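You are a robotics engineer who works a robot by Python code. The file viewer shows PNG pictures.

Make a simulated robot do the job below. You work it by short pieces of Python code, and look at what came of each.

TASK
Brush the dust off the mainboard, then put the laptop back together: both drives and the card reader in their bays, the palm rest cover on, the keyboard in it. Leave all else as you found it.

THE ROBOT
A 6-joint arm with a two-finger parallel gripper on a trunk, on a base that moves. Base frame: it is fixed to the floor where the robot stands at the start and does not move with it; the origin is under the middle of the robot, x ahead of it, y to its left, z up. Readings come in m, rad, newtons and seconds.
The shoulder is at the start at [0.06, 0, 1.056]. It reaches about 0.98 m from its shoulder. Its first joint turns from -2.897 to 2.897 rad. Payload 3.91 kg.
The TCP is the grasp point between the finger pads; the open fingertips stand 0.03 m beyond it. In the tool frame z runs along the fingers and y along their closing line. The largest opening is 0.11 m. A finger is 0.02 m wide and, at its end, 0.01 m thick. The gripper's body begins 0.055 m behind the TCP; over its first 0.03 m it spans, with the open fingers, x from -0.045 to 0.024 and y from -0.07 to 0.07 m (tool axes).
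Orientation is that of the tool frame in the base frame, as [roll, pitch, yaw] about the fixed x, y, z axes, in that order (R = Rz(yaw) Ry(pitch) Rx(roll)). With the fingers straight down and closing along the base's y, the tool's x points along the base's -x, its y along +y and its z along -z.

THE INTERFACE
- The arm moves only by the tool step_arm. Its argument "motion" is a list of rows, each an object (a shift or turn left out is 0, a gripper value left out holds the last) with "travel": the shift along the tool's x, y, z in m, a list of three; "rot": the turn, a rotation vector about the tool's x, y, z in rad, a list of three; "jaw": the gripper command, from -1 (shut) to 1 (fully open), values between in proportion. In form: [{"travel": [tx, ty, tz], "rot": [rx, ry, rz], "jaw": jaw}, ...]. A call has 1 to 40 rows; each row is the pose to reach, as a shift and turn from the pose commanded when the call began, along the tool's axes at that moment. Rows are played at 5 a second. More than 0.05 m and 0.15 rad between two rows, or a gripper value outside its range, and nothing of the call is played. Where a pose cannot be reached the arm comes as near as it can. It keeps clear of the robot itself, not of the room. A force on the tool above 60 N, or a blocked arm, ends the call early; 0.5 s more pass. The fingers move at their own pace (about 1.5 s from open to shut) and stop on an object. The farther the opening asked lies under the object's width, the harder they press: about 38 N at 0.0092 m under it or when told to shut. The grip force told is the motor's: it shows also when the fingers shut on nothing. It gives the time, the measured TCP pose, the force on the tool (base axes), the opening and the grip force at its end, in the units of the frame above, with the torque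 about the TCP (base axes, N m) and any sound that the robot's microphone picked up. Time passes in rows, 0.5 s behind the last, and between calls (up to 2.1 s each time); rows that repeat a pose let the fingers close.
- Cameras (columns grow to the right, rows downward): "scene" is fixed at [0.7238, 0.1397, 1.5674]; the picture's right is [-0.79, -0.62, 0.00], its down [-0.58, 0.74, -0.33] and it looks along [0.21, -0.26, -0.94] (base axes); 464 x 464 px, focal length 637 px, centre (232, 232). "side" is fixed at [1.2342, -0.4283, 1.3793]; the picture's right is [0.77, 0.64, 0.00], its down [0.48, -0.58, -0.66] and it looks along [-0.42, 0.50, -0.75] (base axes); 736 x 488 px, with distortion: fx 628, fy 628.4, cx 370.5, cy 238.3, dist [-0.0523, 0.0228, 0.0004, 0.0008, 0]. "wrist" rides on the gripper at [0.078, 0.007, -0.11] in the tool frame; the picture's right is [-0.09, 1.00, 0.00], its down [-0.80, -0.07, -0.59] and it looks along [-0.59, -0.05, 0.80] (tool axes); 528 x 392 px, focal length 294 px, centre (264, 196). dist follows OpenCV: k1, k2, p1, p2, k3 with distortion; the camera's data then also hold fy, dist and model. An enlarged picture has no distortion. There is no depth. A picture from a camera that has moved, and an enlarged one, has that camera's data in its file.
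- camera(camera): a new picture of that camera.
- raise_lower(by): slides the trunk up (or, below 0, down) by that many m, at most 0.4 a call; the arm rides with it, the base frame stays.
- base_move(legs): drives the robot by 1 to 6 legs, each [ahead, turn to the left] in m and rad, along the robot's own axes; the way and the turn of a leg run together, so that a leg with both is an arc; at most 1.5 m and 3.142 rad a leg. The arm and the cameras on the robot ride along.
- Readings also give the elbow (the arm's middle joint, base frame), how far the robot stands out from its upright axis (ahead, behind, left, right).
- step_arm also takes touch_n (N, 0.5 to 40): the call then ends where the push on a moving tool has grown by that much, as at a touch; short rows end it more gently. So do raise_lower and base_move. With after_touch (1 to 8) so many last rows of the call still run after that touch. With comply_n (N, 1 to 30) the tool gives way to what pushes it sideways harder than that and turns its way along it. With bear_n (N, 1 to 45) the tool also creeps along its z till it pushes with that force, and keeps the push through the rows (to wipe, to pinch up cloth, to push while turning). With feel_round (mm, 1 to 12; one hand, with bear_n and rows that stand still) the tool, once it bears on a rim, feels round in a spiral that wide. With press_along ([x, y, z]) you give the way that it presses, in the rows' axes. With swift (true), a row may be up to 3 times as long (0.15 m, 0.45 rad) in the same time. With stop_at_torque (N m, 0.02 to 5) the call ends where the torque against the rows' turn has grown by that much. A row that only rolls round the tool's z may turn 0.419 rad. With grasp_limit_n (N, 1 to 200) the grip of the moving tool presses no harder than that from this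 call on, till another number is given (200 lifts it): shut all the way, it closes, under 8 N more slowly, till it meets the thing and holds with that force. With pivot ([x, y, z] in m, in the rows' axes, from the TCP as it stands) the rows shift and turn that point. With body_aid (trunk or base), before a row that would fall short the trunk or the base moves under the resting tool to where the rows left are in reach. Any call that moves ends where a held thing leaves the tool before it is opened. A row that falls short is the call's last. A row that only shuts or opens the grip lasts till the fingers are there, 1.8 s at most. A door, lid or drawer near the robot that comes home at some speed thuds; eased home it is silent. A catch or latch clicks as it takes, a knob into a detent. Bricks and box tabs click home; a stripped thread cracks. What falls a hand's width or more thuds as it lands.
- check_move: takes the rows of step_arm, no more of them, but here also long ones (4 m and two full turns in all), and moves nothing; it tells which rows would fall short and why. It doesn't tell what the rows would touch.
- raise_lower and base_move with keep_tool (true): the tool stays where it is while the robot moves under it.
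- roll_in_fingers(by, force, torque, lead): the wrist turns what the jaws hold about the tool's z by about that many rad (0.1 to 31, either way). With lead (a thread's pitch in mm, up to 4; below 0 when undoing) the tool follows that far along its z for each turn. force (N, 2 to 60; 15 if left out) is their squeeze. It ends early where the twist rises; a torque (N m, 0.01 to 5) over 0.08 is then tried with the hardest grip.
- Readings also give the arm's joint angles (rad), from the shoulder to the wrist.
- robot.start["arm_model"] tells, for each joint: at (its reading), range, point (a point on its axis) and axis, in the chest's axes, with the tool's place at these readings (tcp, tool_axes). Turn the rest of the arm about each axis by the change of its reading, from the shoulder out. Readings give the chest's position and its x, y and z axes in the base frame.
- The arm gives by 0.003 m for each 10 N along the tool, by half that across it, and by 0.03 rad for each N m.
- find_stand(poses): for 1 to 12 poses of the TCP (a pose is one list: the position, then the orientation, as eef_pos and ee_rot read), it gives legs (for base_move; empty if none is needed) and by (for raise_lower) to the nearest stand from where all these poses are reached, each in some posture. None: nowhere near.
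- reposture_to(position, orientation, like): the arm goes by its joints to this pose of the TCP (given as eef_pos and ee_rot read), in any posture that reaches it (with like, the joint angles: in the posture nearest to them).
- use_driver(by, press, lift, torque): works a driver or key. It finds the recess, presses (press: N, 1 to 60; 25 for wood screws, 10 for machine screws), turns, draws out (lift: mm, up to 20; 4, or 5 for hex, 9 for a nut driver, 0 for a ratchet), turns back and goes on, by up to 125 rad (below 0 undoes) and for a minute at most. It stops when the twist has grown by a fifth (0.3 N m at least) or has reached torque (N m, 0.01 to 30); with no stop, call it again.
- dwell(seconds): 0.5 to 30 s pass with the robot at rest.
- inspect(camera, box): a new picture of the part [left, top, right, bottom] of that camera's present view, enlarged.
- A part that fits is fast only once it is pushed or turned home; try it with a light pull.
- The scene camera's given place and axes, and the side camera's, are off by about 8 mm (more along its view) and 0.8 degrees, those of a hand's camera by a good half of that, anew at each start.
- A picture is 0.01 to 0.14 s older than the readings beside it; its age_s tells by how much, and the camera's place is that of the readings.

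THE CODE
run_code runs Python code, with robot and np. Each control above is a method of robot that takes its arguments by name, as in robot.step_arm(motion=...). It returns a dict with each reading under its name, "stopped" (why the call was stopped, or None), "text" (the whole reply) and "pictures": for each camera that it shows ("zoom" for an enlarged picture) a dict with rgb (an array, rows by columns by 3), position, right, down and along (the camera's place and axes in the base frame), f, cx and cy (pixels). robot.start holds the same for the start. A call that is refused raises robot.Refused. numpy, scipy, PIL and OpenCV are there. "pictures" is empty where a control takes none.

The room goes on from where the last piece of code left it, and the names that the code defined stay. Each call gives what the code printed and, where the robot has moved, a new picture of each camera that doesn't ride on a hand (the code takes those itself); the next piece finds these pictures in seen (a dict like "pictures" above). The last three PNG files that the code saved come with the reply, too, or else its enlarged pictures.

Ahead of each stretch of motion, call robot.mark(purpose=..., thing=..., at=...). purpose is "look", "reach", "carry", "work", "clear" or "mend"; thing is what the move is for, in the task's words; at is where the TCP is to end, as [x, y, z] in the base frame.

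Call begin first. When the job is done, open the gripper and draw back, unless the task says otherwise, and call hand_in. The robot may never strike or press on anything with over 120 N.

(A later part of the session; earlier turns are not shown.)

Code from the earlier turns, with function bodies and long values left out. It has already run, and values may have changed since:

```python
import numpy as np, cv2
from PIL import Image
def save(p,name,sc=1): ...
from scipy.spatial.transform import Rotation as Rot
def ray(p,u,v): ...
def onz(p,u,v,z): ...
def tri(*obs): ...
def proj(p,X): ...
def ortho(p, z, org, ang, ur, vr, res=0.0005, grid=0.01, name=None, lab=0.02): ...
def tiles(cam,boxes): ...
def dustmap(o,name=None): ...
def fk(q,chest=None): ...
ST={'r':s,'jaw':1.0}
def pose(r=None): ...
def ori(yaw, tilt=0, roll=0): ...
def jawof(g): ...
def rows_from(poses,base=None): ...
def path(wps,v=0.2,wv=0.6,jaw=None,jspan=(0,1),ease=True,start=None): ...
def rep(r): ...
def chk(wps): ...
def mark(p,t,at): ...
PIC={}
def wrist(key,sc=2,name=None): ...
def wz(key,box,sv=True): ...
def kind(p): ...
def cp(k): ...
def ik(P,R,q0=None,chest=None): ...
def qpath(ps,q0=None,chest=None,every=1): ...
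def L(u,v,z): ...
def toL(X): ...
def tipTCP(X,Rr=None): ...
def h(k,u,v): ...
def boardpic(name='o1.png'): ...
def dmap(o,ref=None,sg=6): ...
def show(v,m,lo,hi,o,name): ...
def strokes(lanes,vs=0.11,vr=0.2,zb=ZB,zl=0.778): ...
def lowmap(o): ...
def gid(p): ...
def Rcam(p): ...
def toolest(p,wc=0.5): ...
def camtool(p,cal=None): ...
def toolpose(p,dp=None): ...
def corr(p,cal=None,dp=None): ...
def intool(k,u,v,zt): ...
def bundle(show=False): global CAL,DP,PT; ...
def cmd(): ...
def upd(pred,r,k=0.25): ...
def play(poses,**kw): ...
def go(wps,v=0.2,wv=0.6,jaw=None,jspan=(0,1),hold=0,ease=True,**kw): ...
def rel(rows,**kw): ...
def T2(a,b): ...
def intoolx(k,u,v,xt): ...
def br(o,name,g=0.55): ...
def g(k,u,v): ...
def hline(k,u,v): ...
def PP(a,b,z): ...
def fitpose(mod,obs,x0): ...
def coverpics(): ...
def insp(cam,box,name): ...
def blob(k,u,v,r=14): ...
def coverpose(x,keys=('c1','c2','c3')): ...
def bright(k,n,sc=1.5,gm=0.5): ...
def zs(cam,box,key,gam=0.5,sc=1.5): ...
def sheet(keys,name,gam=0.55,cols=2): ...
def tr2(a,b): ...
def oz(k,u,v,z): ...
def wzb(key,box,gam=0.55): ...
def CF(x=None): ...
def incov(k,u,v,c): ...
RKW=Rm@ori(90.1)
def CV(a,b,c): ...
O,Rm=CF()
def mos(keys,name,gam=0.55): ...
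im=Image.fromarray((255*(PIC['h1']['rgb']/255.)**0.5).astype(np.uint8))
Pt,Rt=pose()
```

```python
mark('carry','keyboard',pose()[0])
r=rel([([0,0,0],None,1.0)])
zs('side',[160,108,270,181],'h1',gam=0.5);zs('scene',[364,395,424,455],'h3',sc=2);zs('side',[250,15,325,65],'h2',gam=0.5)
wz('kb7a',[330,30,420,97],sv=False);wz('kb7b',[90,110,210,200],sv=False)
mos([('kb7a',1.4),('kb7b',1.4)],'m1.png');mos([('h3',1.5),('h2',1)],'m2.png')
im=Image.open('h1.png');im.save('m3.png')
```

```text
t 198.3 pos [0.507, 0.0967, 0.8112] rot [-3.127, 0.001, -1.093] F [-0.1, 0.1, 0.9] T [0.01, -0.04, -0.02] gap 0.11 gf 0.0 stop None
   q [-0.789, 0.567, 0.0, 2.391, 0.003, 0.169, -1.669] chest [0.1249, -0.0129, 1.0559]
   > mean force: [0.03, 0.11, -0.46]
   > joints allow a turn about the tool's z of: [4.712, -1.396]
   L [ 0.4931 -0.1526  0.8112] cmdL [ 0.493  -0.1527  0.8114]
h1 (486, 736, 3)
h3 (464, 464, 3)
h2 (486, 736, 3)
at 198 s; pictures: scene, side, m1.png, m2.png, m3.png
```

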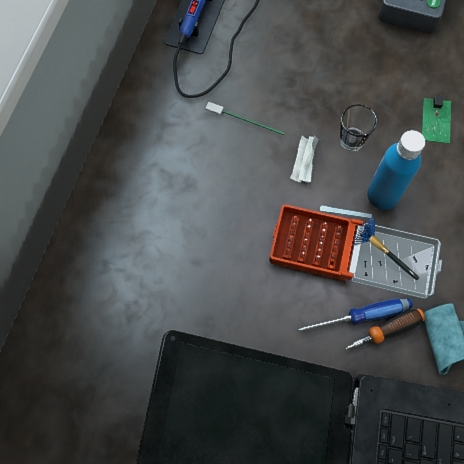

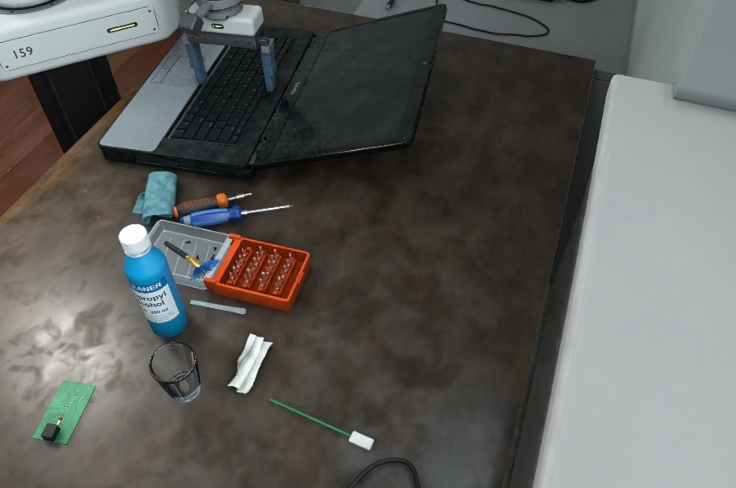

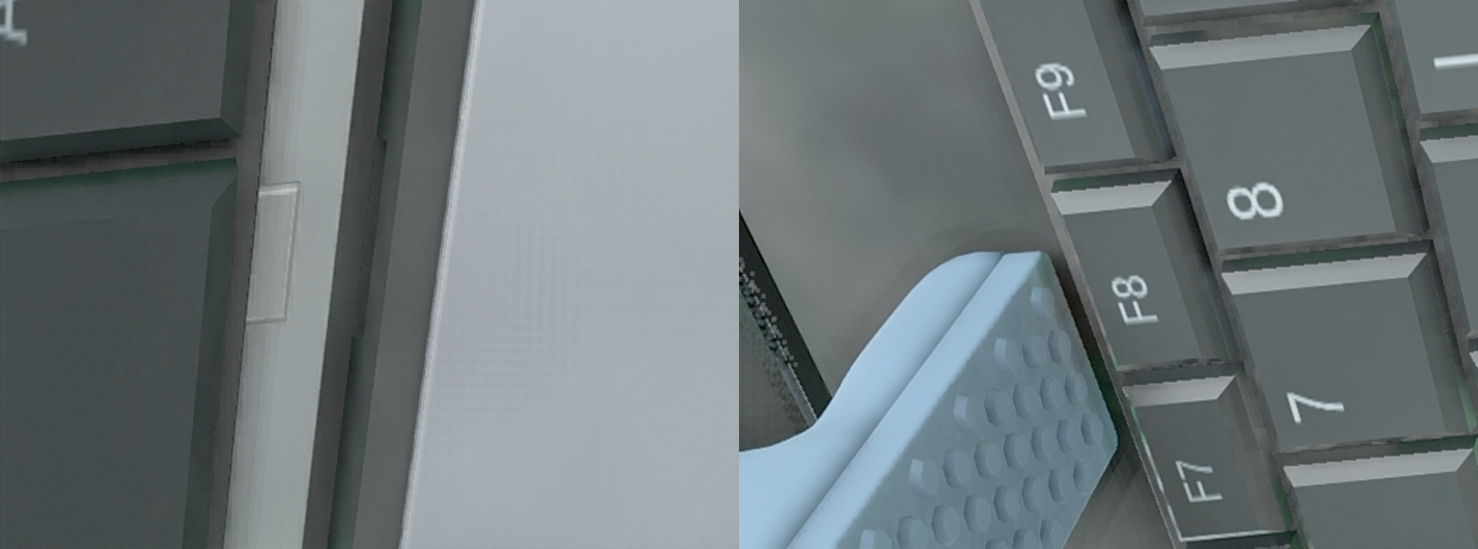

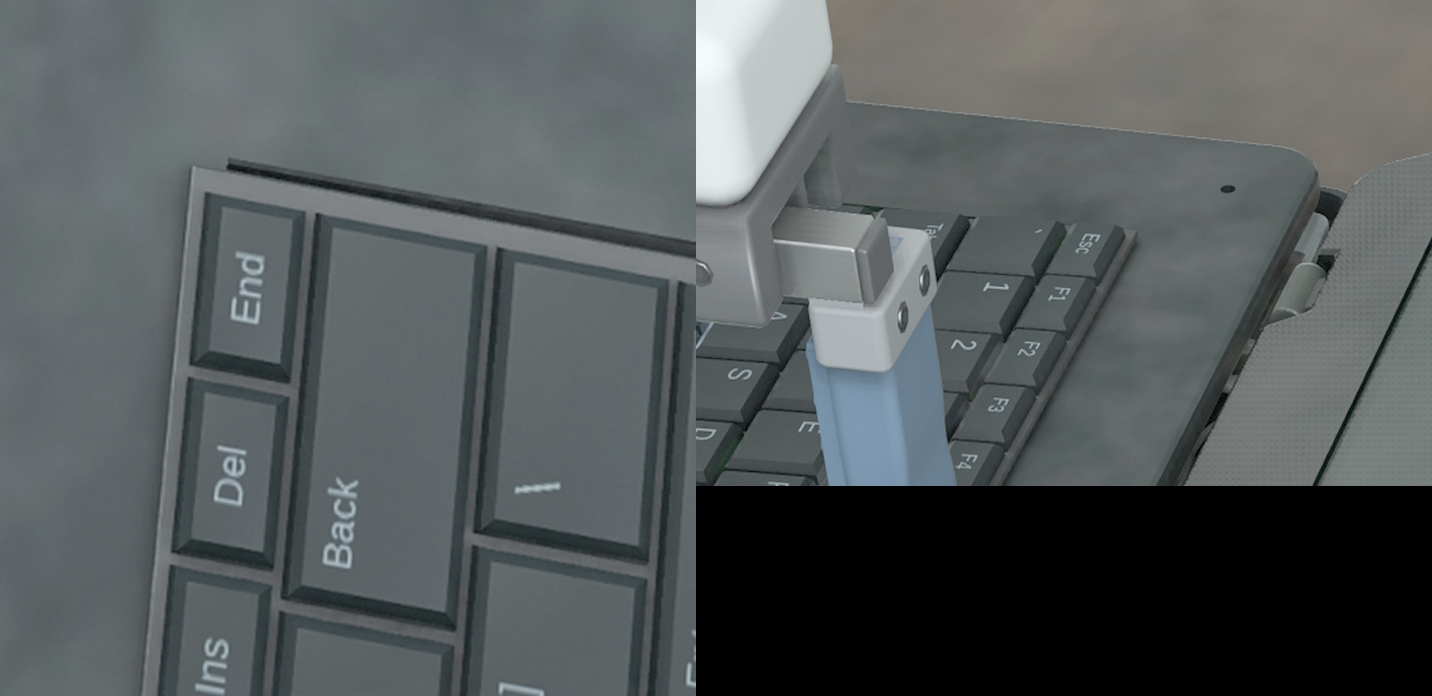

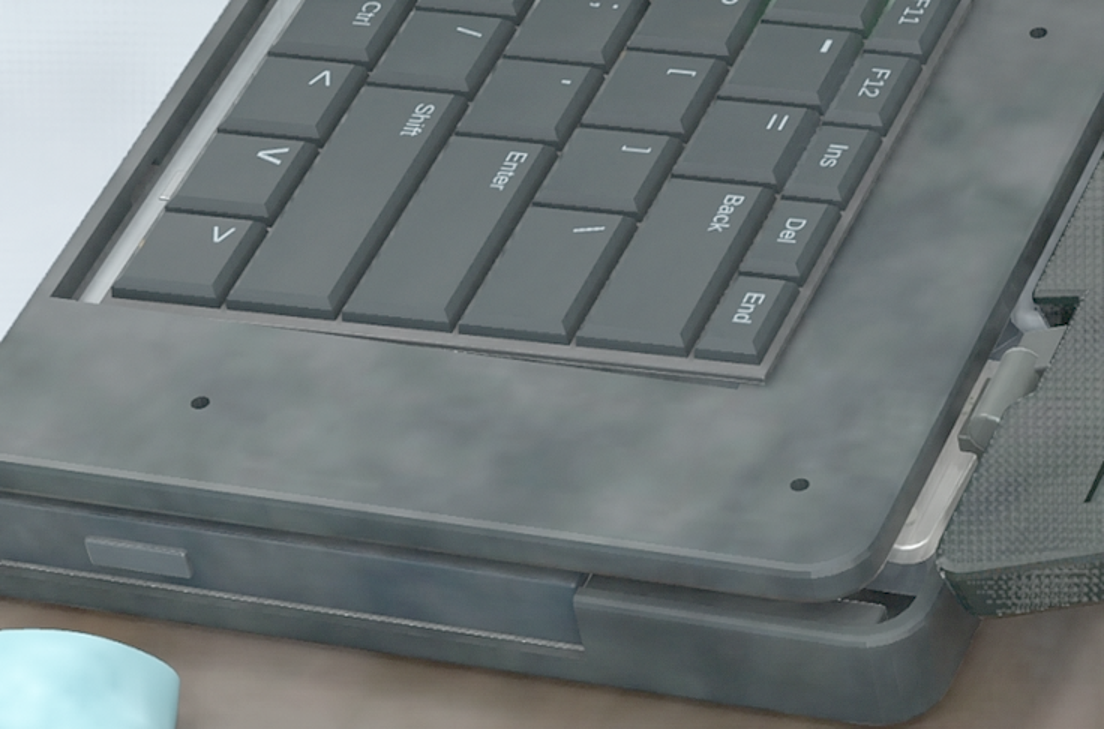

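```python
mark('work','keyboard',CV(0.038,0,0.036))
rx=[-0.018,0,0]
r=rel([([0,0,-0.0014],rx),([0,0.0015,-0.0015],rx),([0,0.003,-0.0015],rx),([0,0.0045,-0.0015],rx),([0,0.0055,-0.0015],rx),([0,0.0063,-0.0015],rx)])
def kbpics():
    zs('side',[160,108,270,181],'h1',gam=0.5);zs('scene',[364,395,424,455],'h3',sc=2);zs('side',[250,15,325,65],'h2',gam=0.5)
    wz('kb7a',[330,30,420,97],sv=False);wz('kb7b',[90,110,210,200],sv=False)
    mos([('kb7a',1.4),('kb7b',1.4)],'m1.png');mos([('h3',1.5),('h2',1)],'m2.png')
    Image.open('h1.png').save('m3.png')
kbpics()
```

```text
t 199.8 pos [0.5027, 0.0929, 0.8115] rot [3.139, -0.004, -1.083] F [0.4, 0.8, 0.0] T [0.03, -0.01, 0.0] gap 0.11 gf 0.0 stop None
   q [-0.791, 0.56, 0.0, 2.402, -0.021, 0.18, -1.651] chest [0.1249, -0.0129, 1.0559]
   > joints allow a turn about the tool's z of: [4.712, -1.396]
   L [ 0.4875 -0.154   0.8115] cmdL [ 0.4868 -0.1529  0.8124]
h1 (486, 736, 3)
h3 (464, 464, 3)
h2 (486, 736, 3)
at 200 s; pictures: scene, side, m1.png, m2.png, m3.png
```

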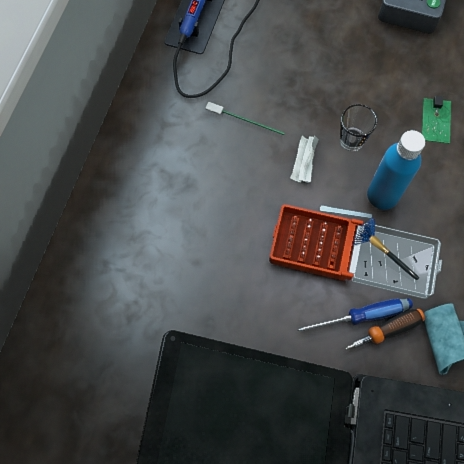

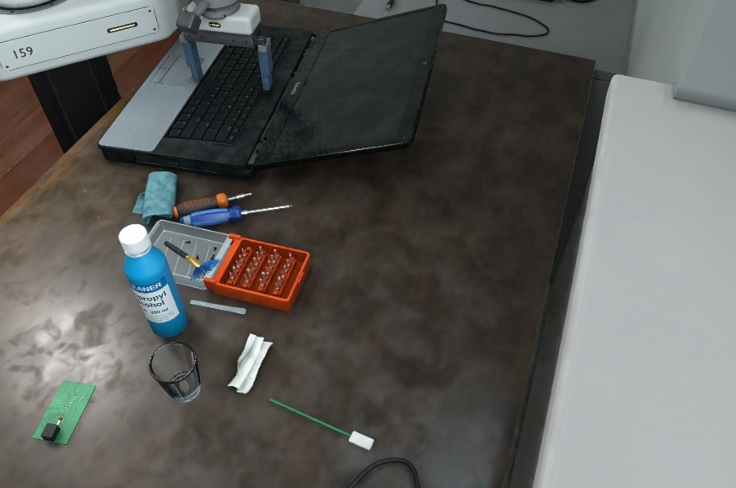

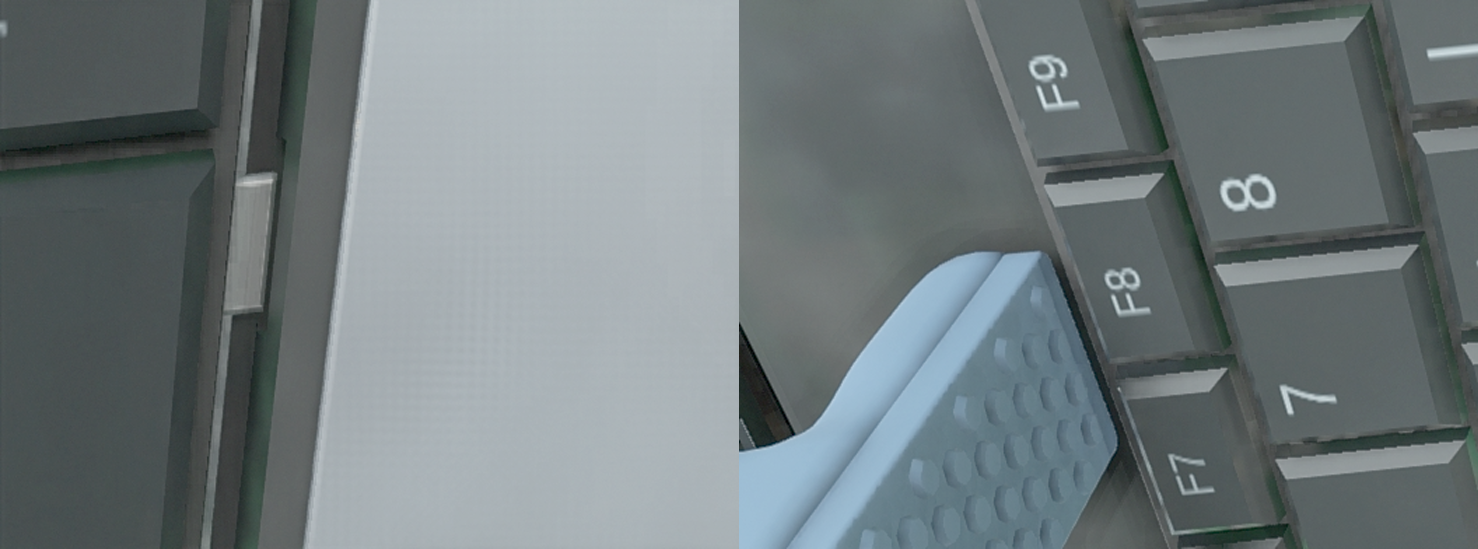

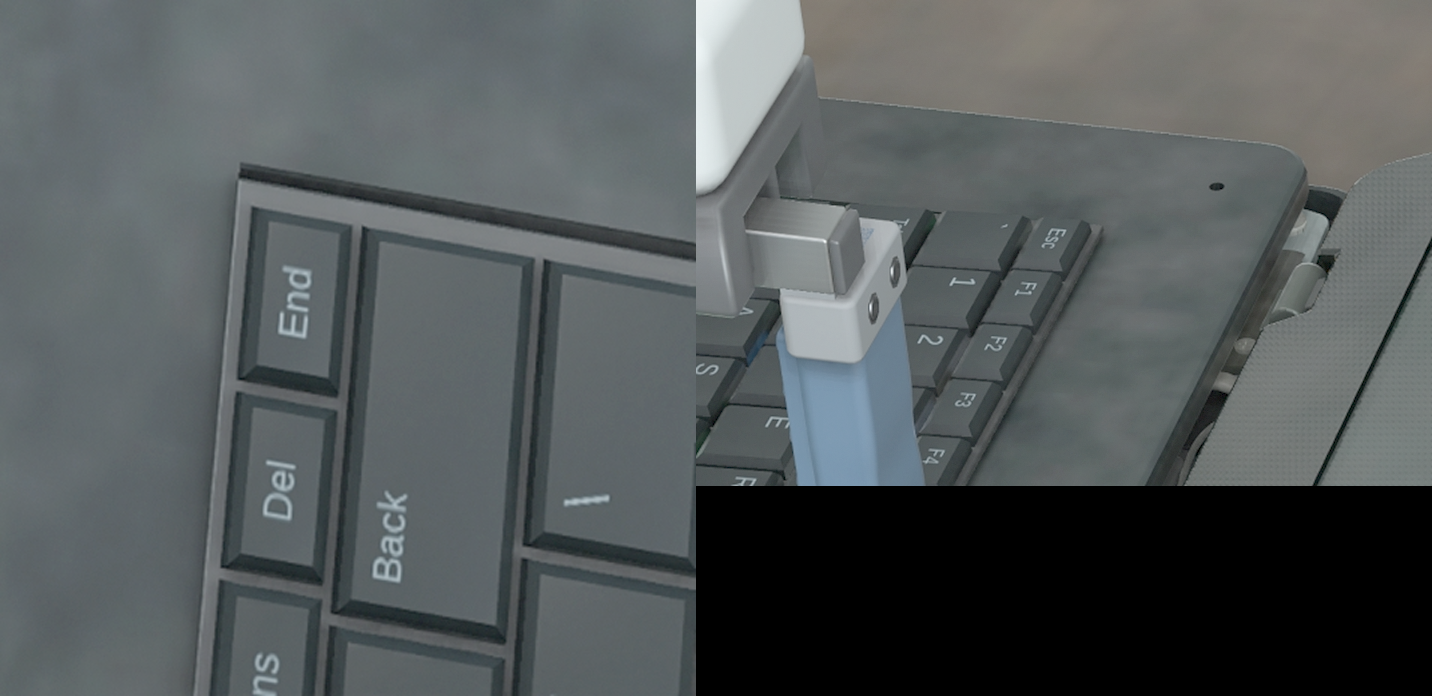

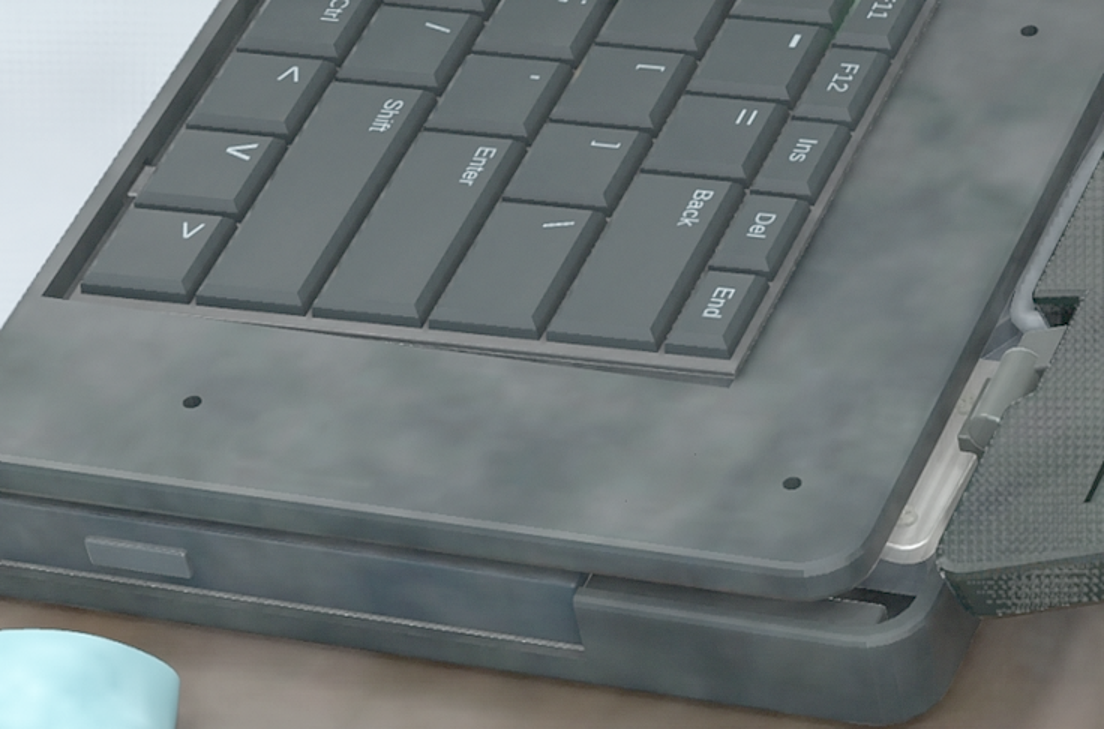

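```python
wzb('kb8a',[345,45,390,78],gam=0.45);wzb('kb8b',[328,196,373,229],gam=0.45)
def holes():
    out={}
    for n,k,a,b in [('RR','h1',0.112,-0.170),('MR','h1',0.018,-0.170),('R2','h1',0.112,-0.060),('RL','h2',0.112,0.170)]:
        q=cp(k);u,v=proj(q,O+Rm@[a,b,0.0042]);im=cv2.GaussianBlur(PIC[k]['rgb'].astype(float).mean(2),(0,0),2.0)
        r_=32;u0,v0=int(u)-r_,max(0,int(v)-r_);w_=im[v0:v0+2*r_,u0:u0+2*r_]
        j,i=np.unravel_index(np.argmin(w_),w_.shape);yy,xx=np.mgrid[:w_.shape[0],:w_.shape[1]]
        ww=np.clip(np.median(w_)*0.8-w_,0,None)*((xx-i)**2+(yy-j)**2<100)
        out[n]=incov(k,u0+(ww*xx).sum()/ww.sum()+0.5,v0+(ww*yy).sum()/ww.sum()+0.5,0.0042)
        print(n,np.round((out[n]-[a,b,0.0042])[:2]*1000,1))
    return out
hs=holes()
print('kb RR',incov('h3',239/1.5,180/1.5,0.0075),'well RR',incov('h3',241/1.5,163/1.5,0.0042),'kb RL',incov('h2',1103-696,226,0.0075))
```

```text
RR [-1.9 -0.5]
MR [-2.  -0.5]
R2 [-2.3 -0.4]
RL [-3.3  0.1]
kb RR [ 0.0938 -0.1492  0.0075] well RR [ 0.093  -0.1513  0.0042] kb RL [0.0935 0.1474 0.0075]
at 200 s; pictures: kb8a.png, kb8b.png
```

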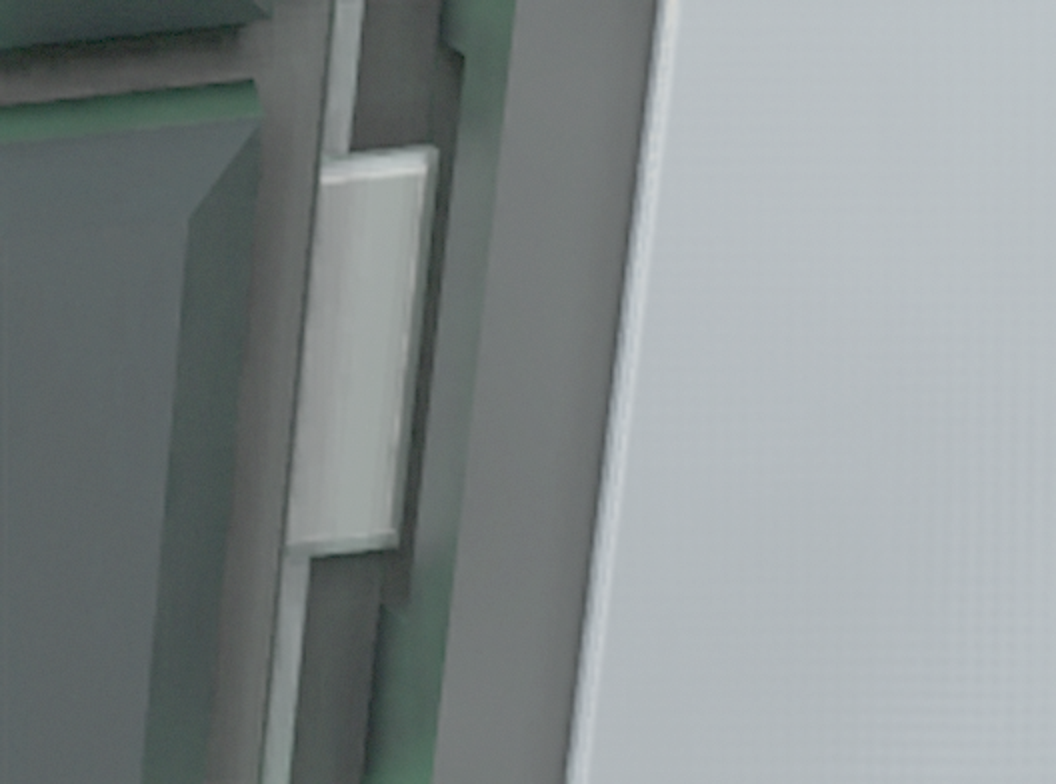

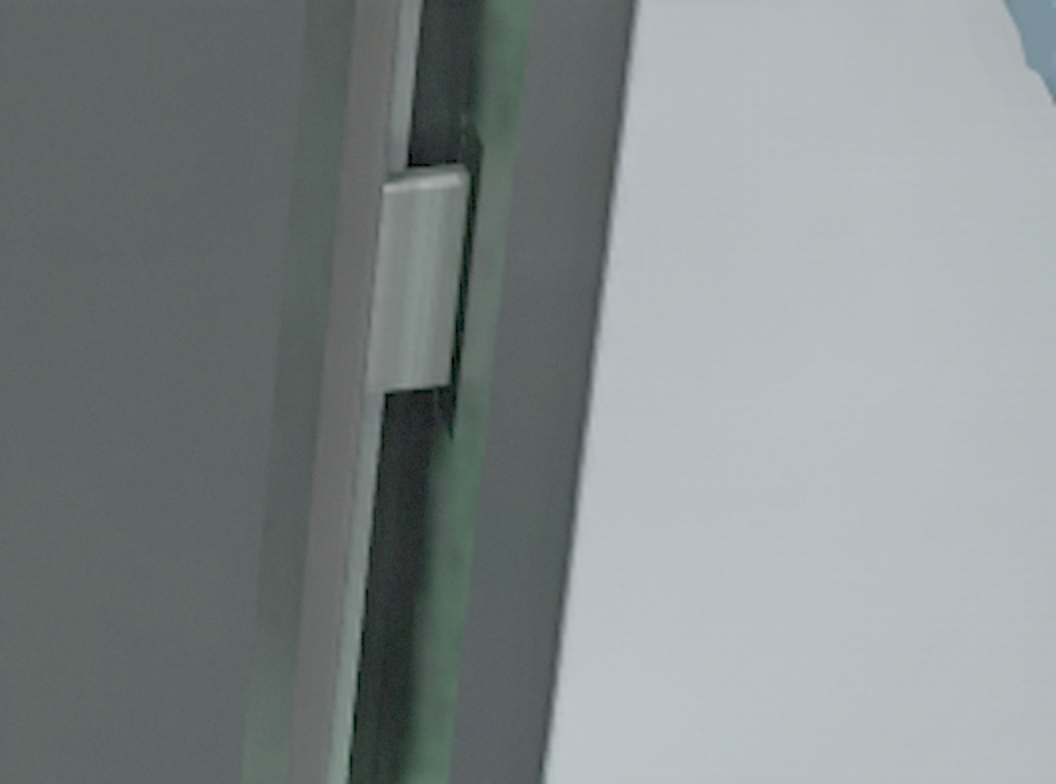

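```python
mark('work','keyboard',CV(0.035,0,0.037))
r=rel([([0,0,-0.0013],),([0,0.001,-0.0013],),([0,0.002,-0.0013],),([0,0.003,-0.0013],)])
kbpics();hs=holes()
```

```text
t 200.8 pos [0.4994, 0.0928, 0.8128] rot [3.137, -0.004, -1.083] F [0.0, -0.3, 0.5] T [0.0, 0.01, -0.02] gap 0.11 gf 0.1 stop None
   q [-0.791, 0.555, 0.0, 2.41, -0.024, 0.18, -1.649] chest [0.1249, -0.0129, 1.0559]
   > joints allow a turn about the tool's z of: [4.712, -1.396]
   L [ 0.4845 -0.1525  0.8128] cmdL [ 0.484  -0.1528  0.8135]
h1 (486, 736, 3)
h3 (464, 464, 3)
h2 (486, 736, 3)
RR [-2.6 -0.5]
MR [-2.7 -0.6]
R2 [-3.  -0.4]
RL [-3.9 -0. ]
at 201 s; pictures: scene, side, m1.png, m2.png, m3.png
```

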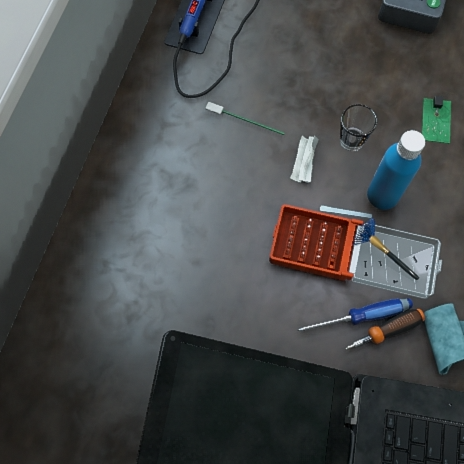

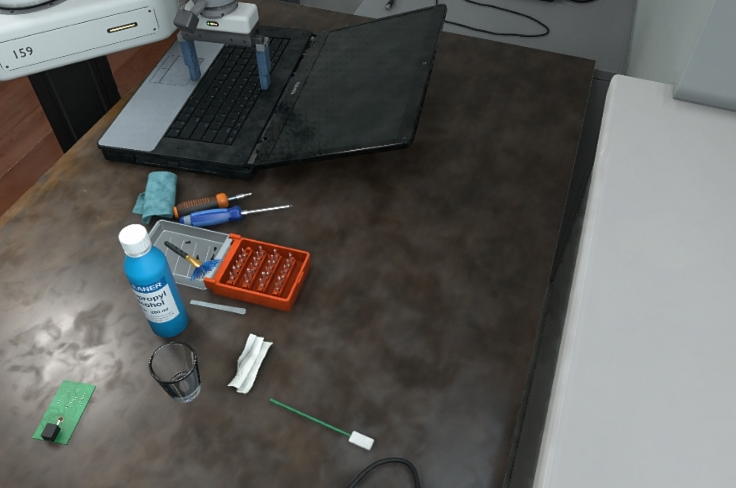

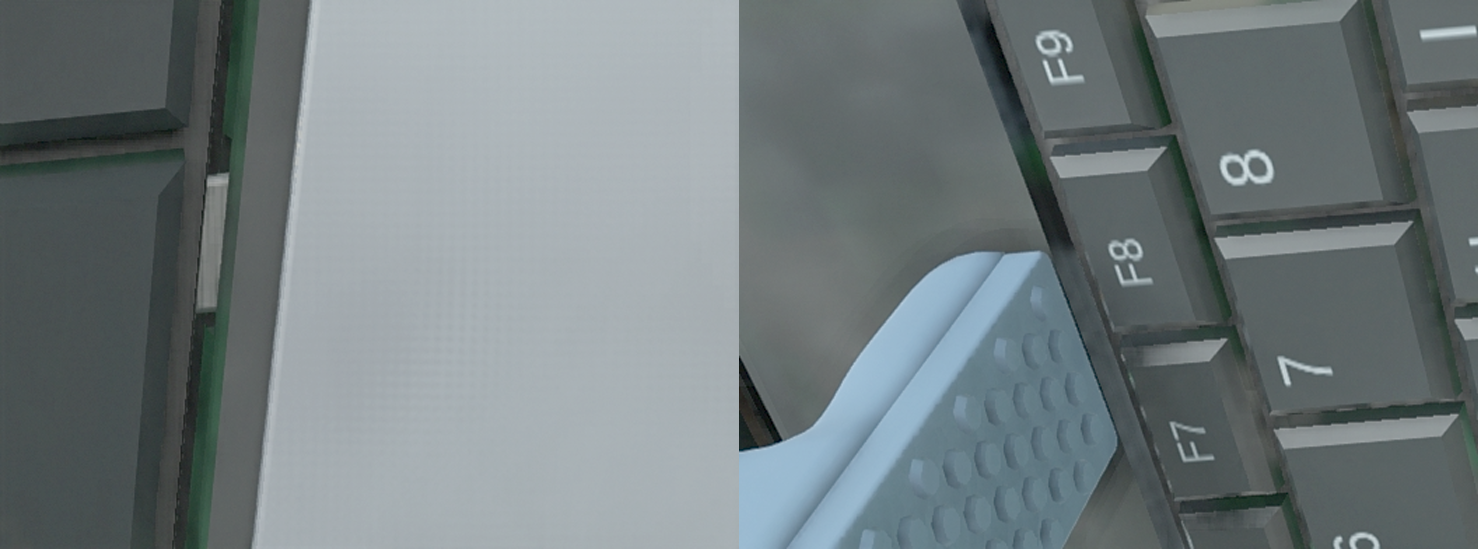

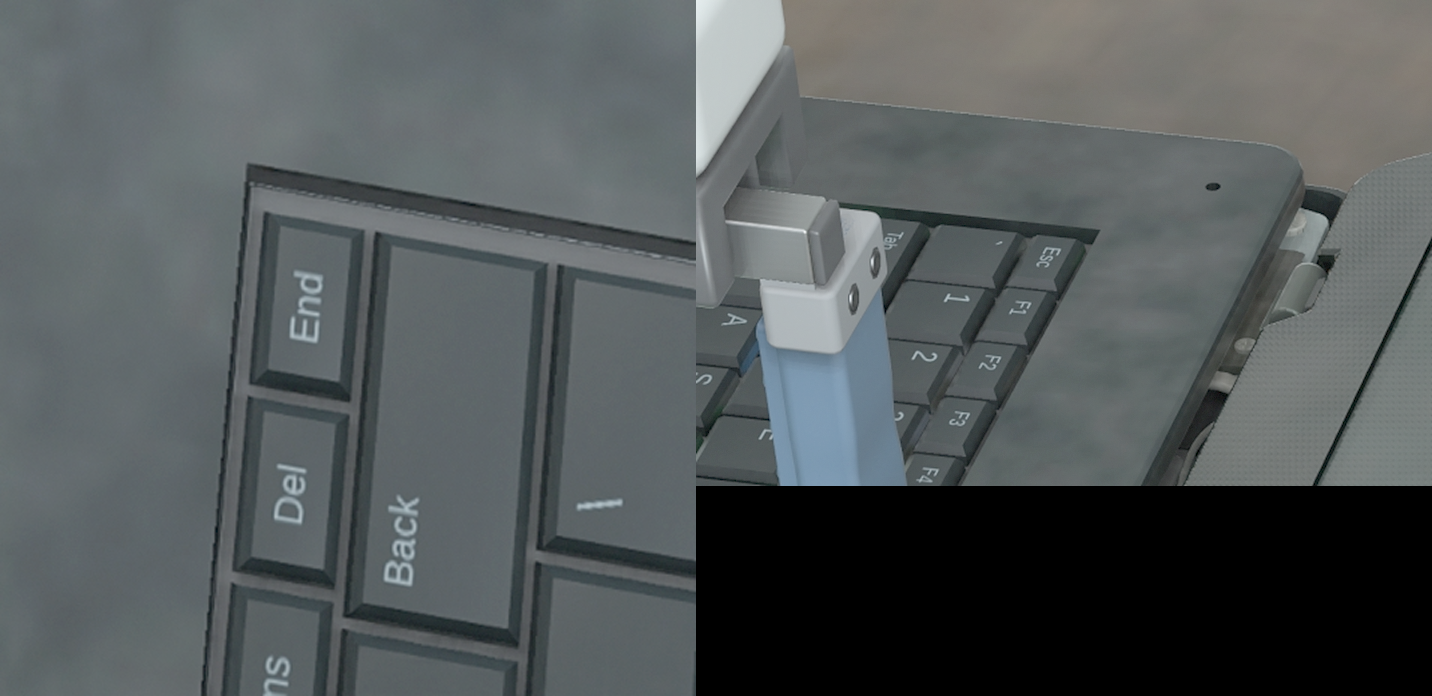

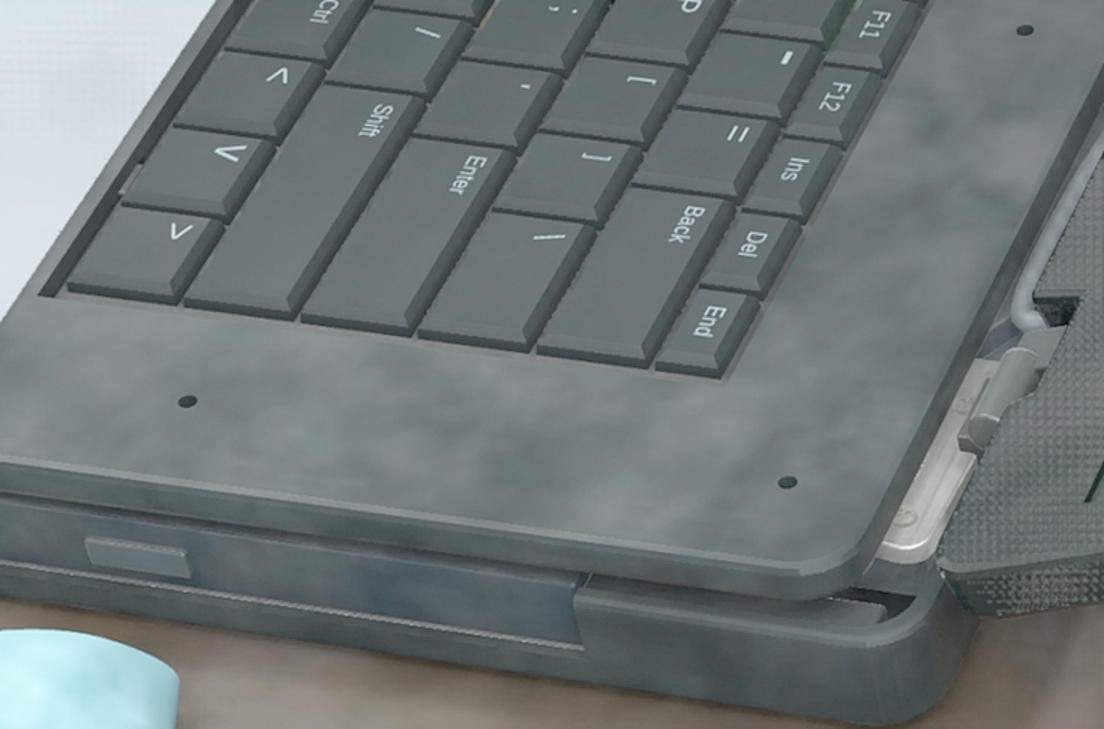

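```python
T=CV(0.0385,-0.0003,0.0065+0.030)
mark('work','keyboard',T)
P,R=cmd()
r=go([(P+[0,0,0.007],R),(T+[0,0,0.007],RKW),(T+[0,0,0.0025],RKW)],v=0.025,jaw=jawof(0.07),jspan=(0.3,0.95))
r=robot.step_arm(motion=[{'travel':[0,0,0]}]*6,bear_n=20);ST['r']=r;rep(r);print(Rm.T@(pose()[0]-O),Rm.T@np.array(r['wrist_force']))
kbpics();hs=holes()
```

```text
t 202.2 pos [0.5034, 0.0935, 0.8137] rot [-3.138, -0.002, -1.084] F [0.1, 0.6, -0.8] T [-0.03, 0.03, -0.02] gap 0.07 gf 0.2 stop None
   q [-0.791, 0.553, 0.0, 2.403, -0.009, 0.178, -1.665] chest [0.1249, -0.013, 1.0559]
   > joints allow a turn about the tool's z of: [4.712, -1.396]
   L [ 0.4884 -0.1538  0.8137] cmdL [ 0.4883 -0.1524  0.8142]
t 203.6 pos [0.5024, 0.0949, 0.8093] rot [-3.134, 0.0, -1.085] F [-0.6, -1.5, 19.1] T [0.07, 0.08, -0.02] gap 0.0697 gf 0.0 stop None
   q [-0.789, 0.567, 0.0, 2.402, 0.007, 0.166, -1.681] chest [0.1254, -0.0122, 1.0554]
   > mean force: [-0.43, -1.03, 16.01]
   > joints allow a turn about the tool's z of: [4.712, -1.396]
   > heard: pop
[ 0.0383 -0.0004  0.0339] [-1.0431 -1.0671 19.11  ]
h1 (486, 736, 3)
h3 (464, 464, 3)
h2 (486, 736, 3)
RR [-2.5 -1.4]
MR [-2.5 -1.2]
R2 [-2.9 -1.1]
RL [-3.9  0.1]
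at 204 s; pictures: scene, side, m1.png, m2.png, m3.png
```

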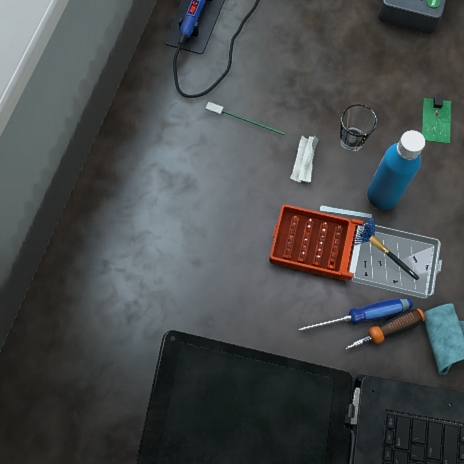

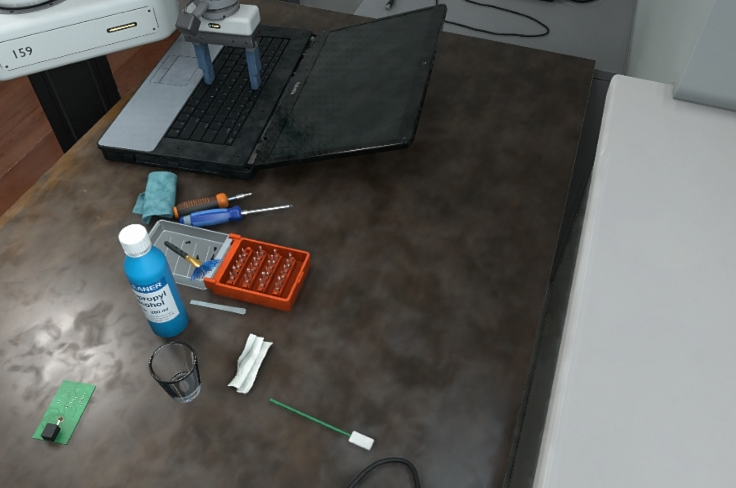

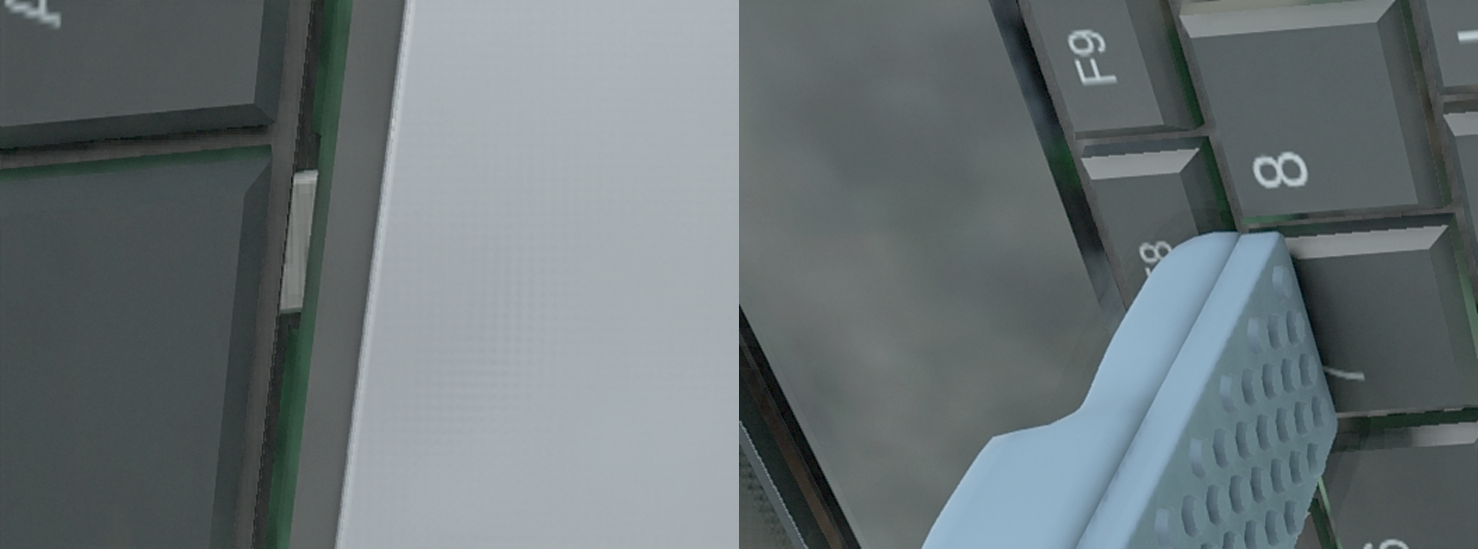

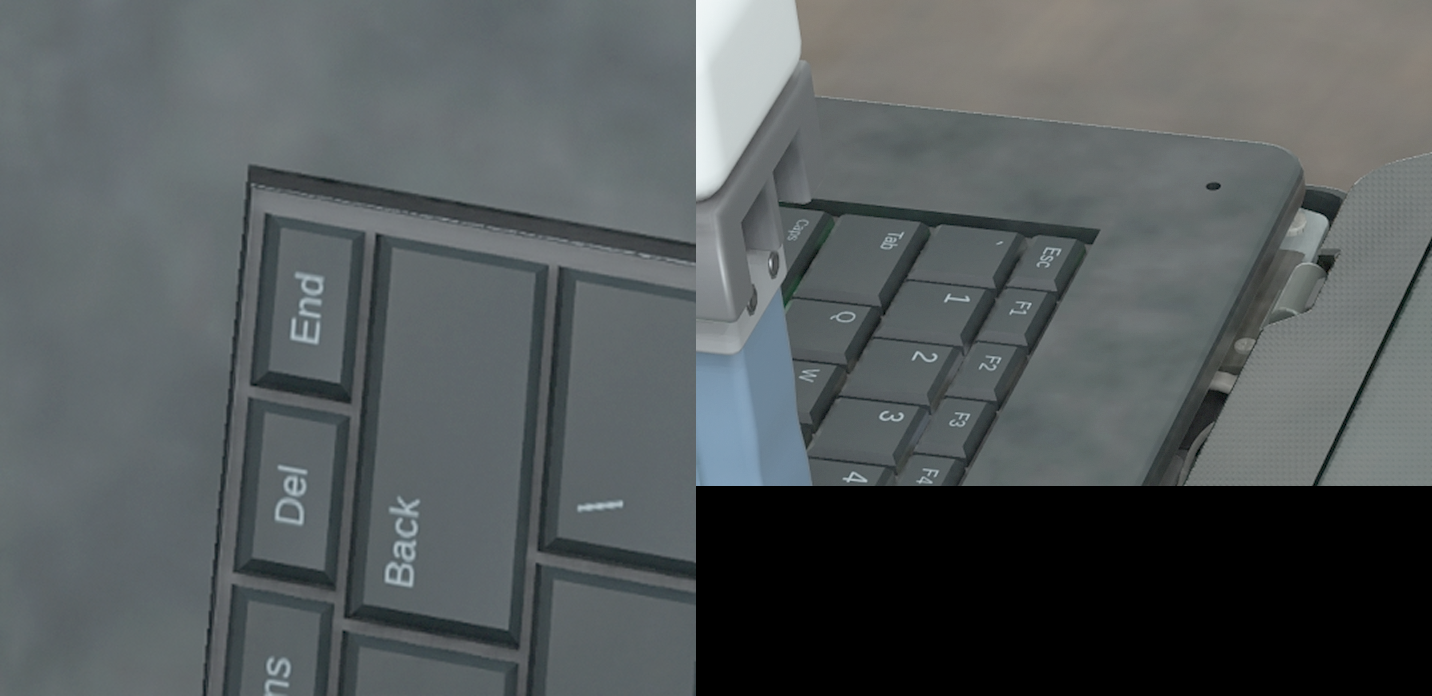

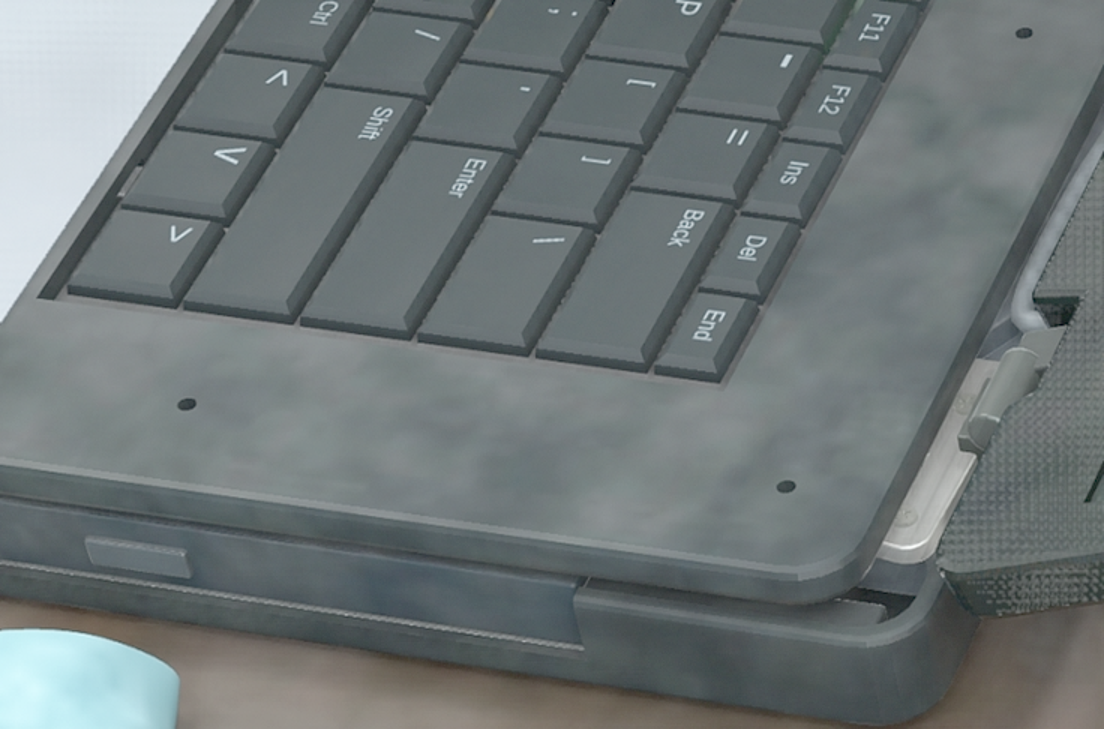

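```python
print(ST['r']['text']);print([k for k in ST['r'].keys()])
PIC['e1o']=PIC['e1'];PIC['e2o']=PIC['e2'];PIC['e3o']=PIC['e3']
zs('side',[90,115,190,182],'e1');zs('side',[190,120,290,187],'e2');zs('scene',[325,360,405,440],'e3',sc=2)
```

```text
t: 203.6
eef_pos: [0.5024, 0.0949, 0.8093]
ee_rot: [-3.134, 0.0, -1.085]
wrist_force: [-0.6, -1.5, 19.1]
mean force: [-0.43, -1.03, 16.01]
ft_torque: [0.07, 0.08, -0.02]
finger_gap: 0.0697
grip_force: 0.0
joint angles: [-0.789, 0.567, 0.0, 2.402, 0.007, 0.166, -1.681]
elbow: [0.4098, 0.0524, 1.3736]
joints allow a turn about the tool's z of: [4.712, -1.396]
trunk travel left (down, up): [-0.481, 0.129]
robot x, y, heading: [0.1247, -0.0107, -0.402]
stands out: [0.386, 0.26, 0.306, 0.263]
chest position: [0.1254, -0.0122, 1.0554]
chest axes: [[0.9189, -0.3946, 0.0006], [0.3946, 0.9189, 0.0006], [-0.0008, -0.0003, 1.0]]
heard: pop
['stopped', 'text', 't', 'eef_pos', 'ee_rot', 'wrist_force', 'mean force', 'ft_torque', 'finger_gap', 'grip_force', 'joint angles', 'elbow', "joints allow a turn about the tool's z of", 'trunk travel left (down, up)', 'robot x, y, heading', 'stands out', 'chest position', 'chest axes', 'heard', 'pictures']
e1 (486, 736, 3)
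e2 (486, 736, 3)
e3 (464, 464, 3)
at 204 s; pictures: e1.png, e2.png, e3.png
```

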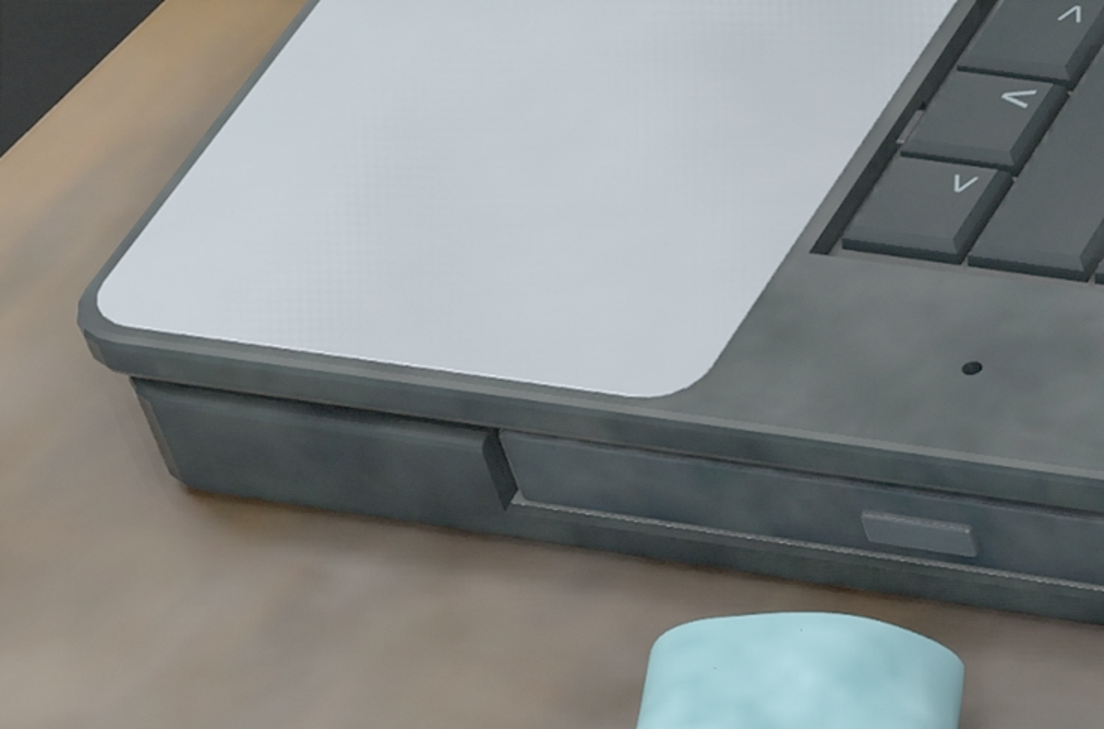

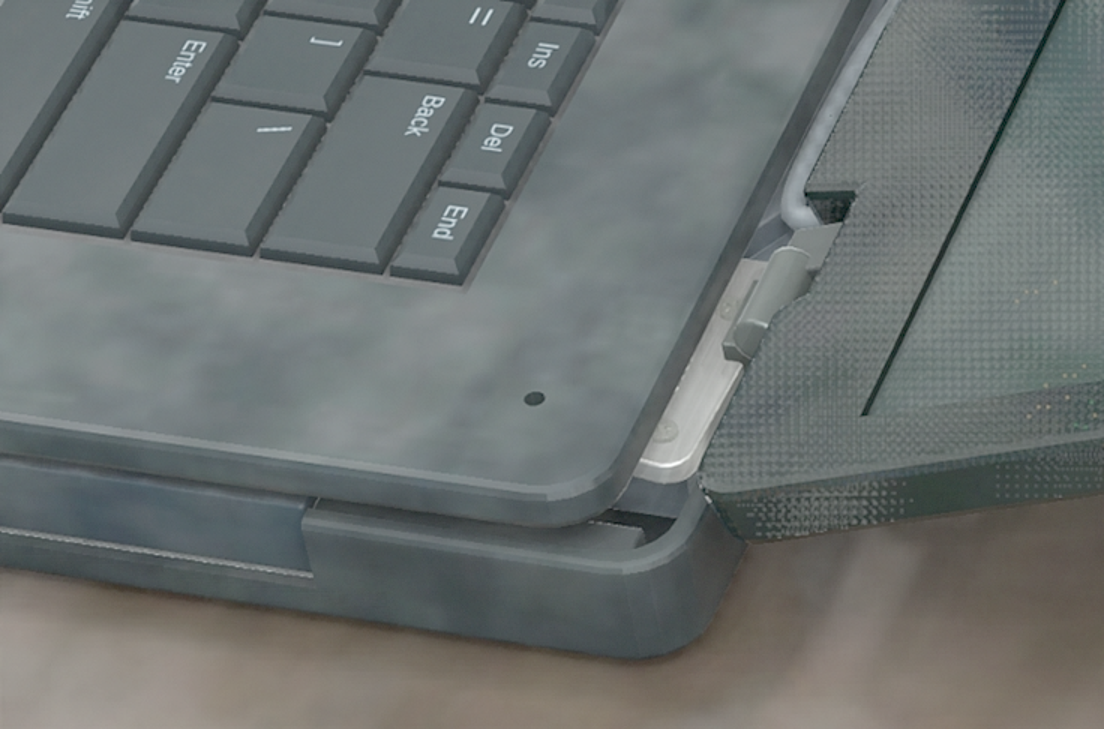

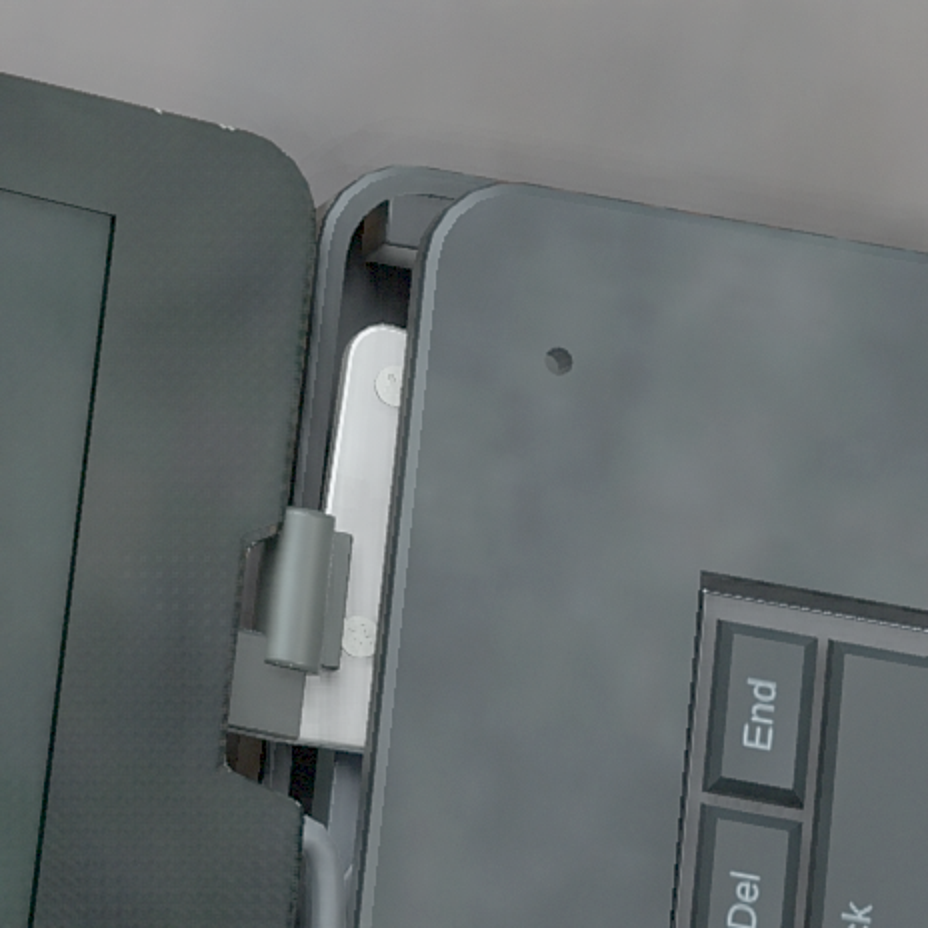

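```python
X,e=tr2(('e2',534/1.5,399/1.5),('e3',559/2,361/2));print('RR hole now',toL(X),e)
X0,e=tr2(('e2o',561/1.5,385/1.5),('e3o',527/2,374/2));print('RR hole before',toL(X0),e)
X,e=tr2(('e2',667/1.5,431/1.5),('e3',394/2,385/2));print('hinge screw',toL(X),e)
# mid-right hole: use known distance from the RR hole
Xr,_=tr2(('e2',534/1.5,399/1.5),('e3',559/2,361/2))
zs('scene',[404,360,464,420],'e4',sc=2)
```

```text
RR hole now [ 0.5579 -0.322   0.7792] [np.float64(5.036817142417701e-05), np.float64(5.036817142406004e-05)]
RR hole before [ 0.5612 -0.32    0.7805] [np.float64(8.871774457517316e-06), np.float64(8.871774457250217e-06)]
hinge screw [ 0.5737 -0.3175  0.7724] [np.float64(0.0003023933120578893), np.float64(0.00030239331205787713)]
e4 (464, 464, 3)
at 204 s; pictures: e4.png
```

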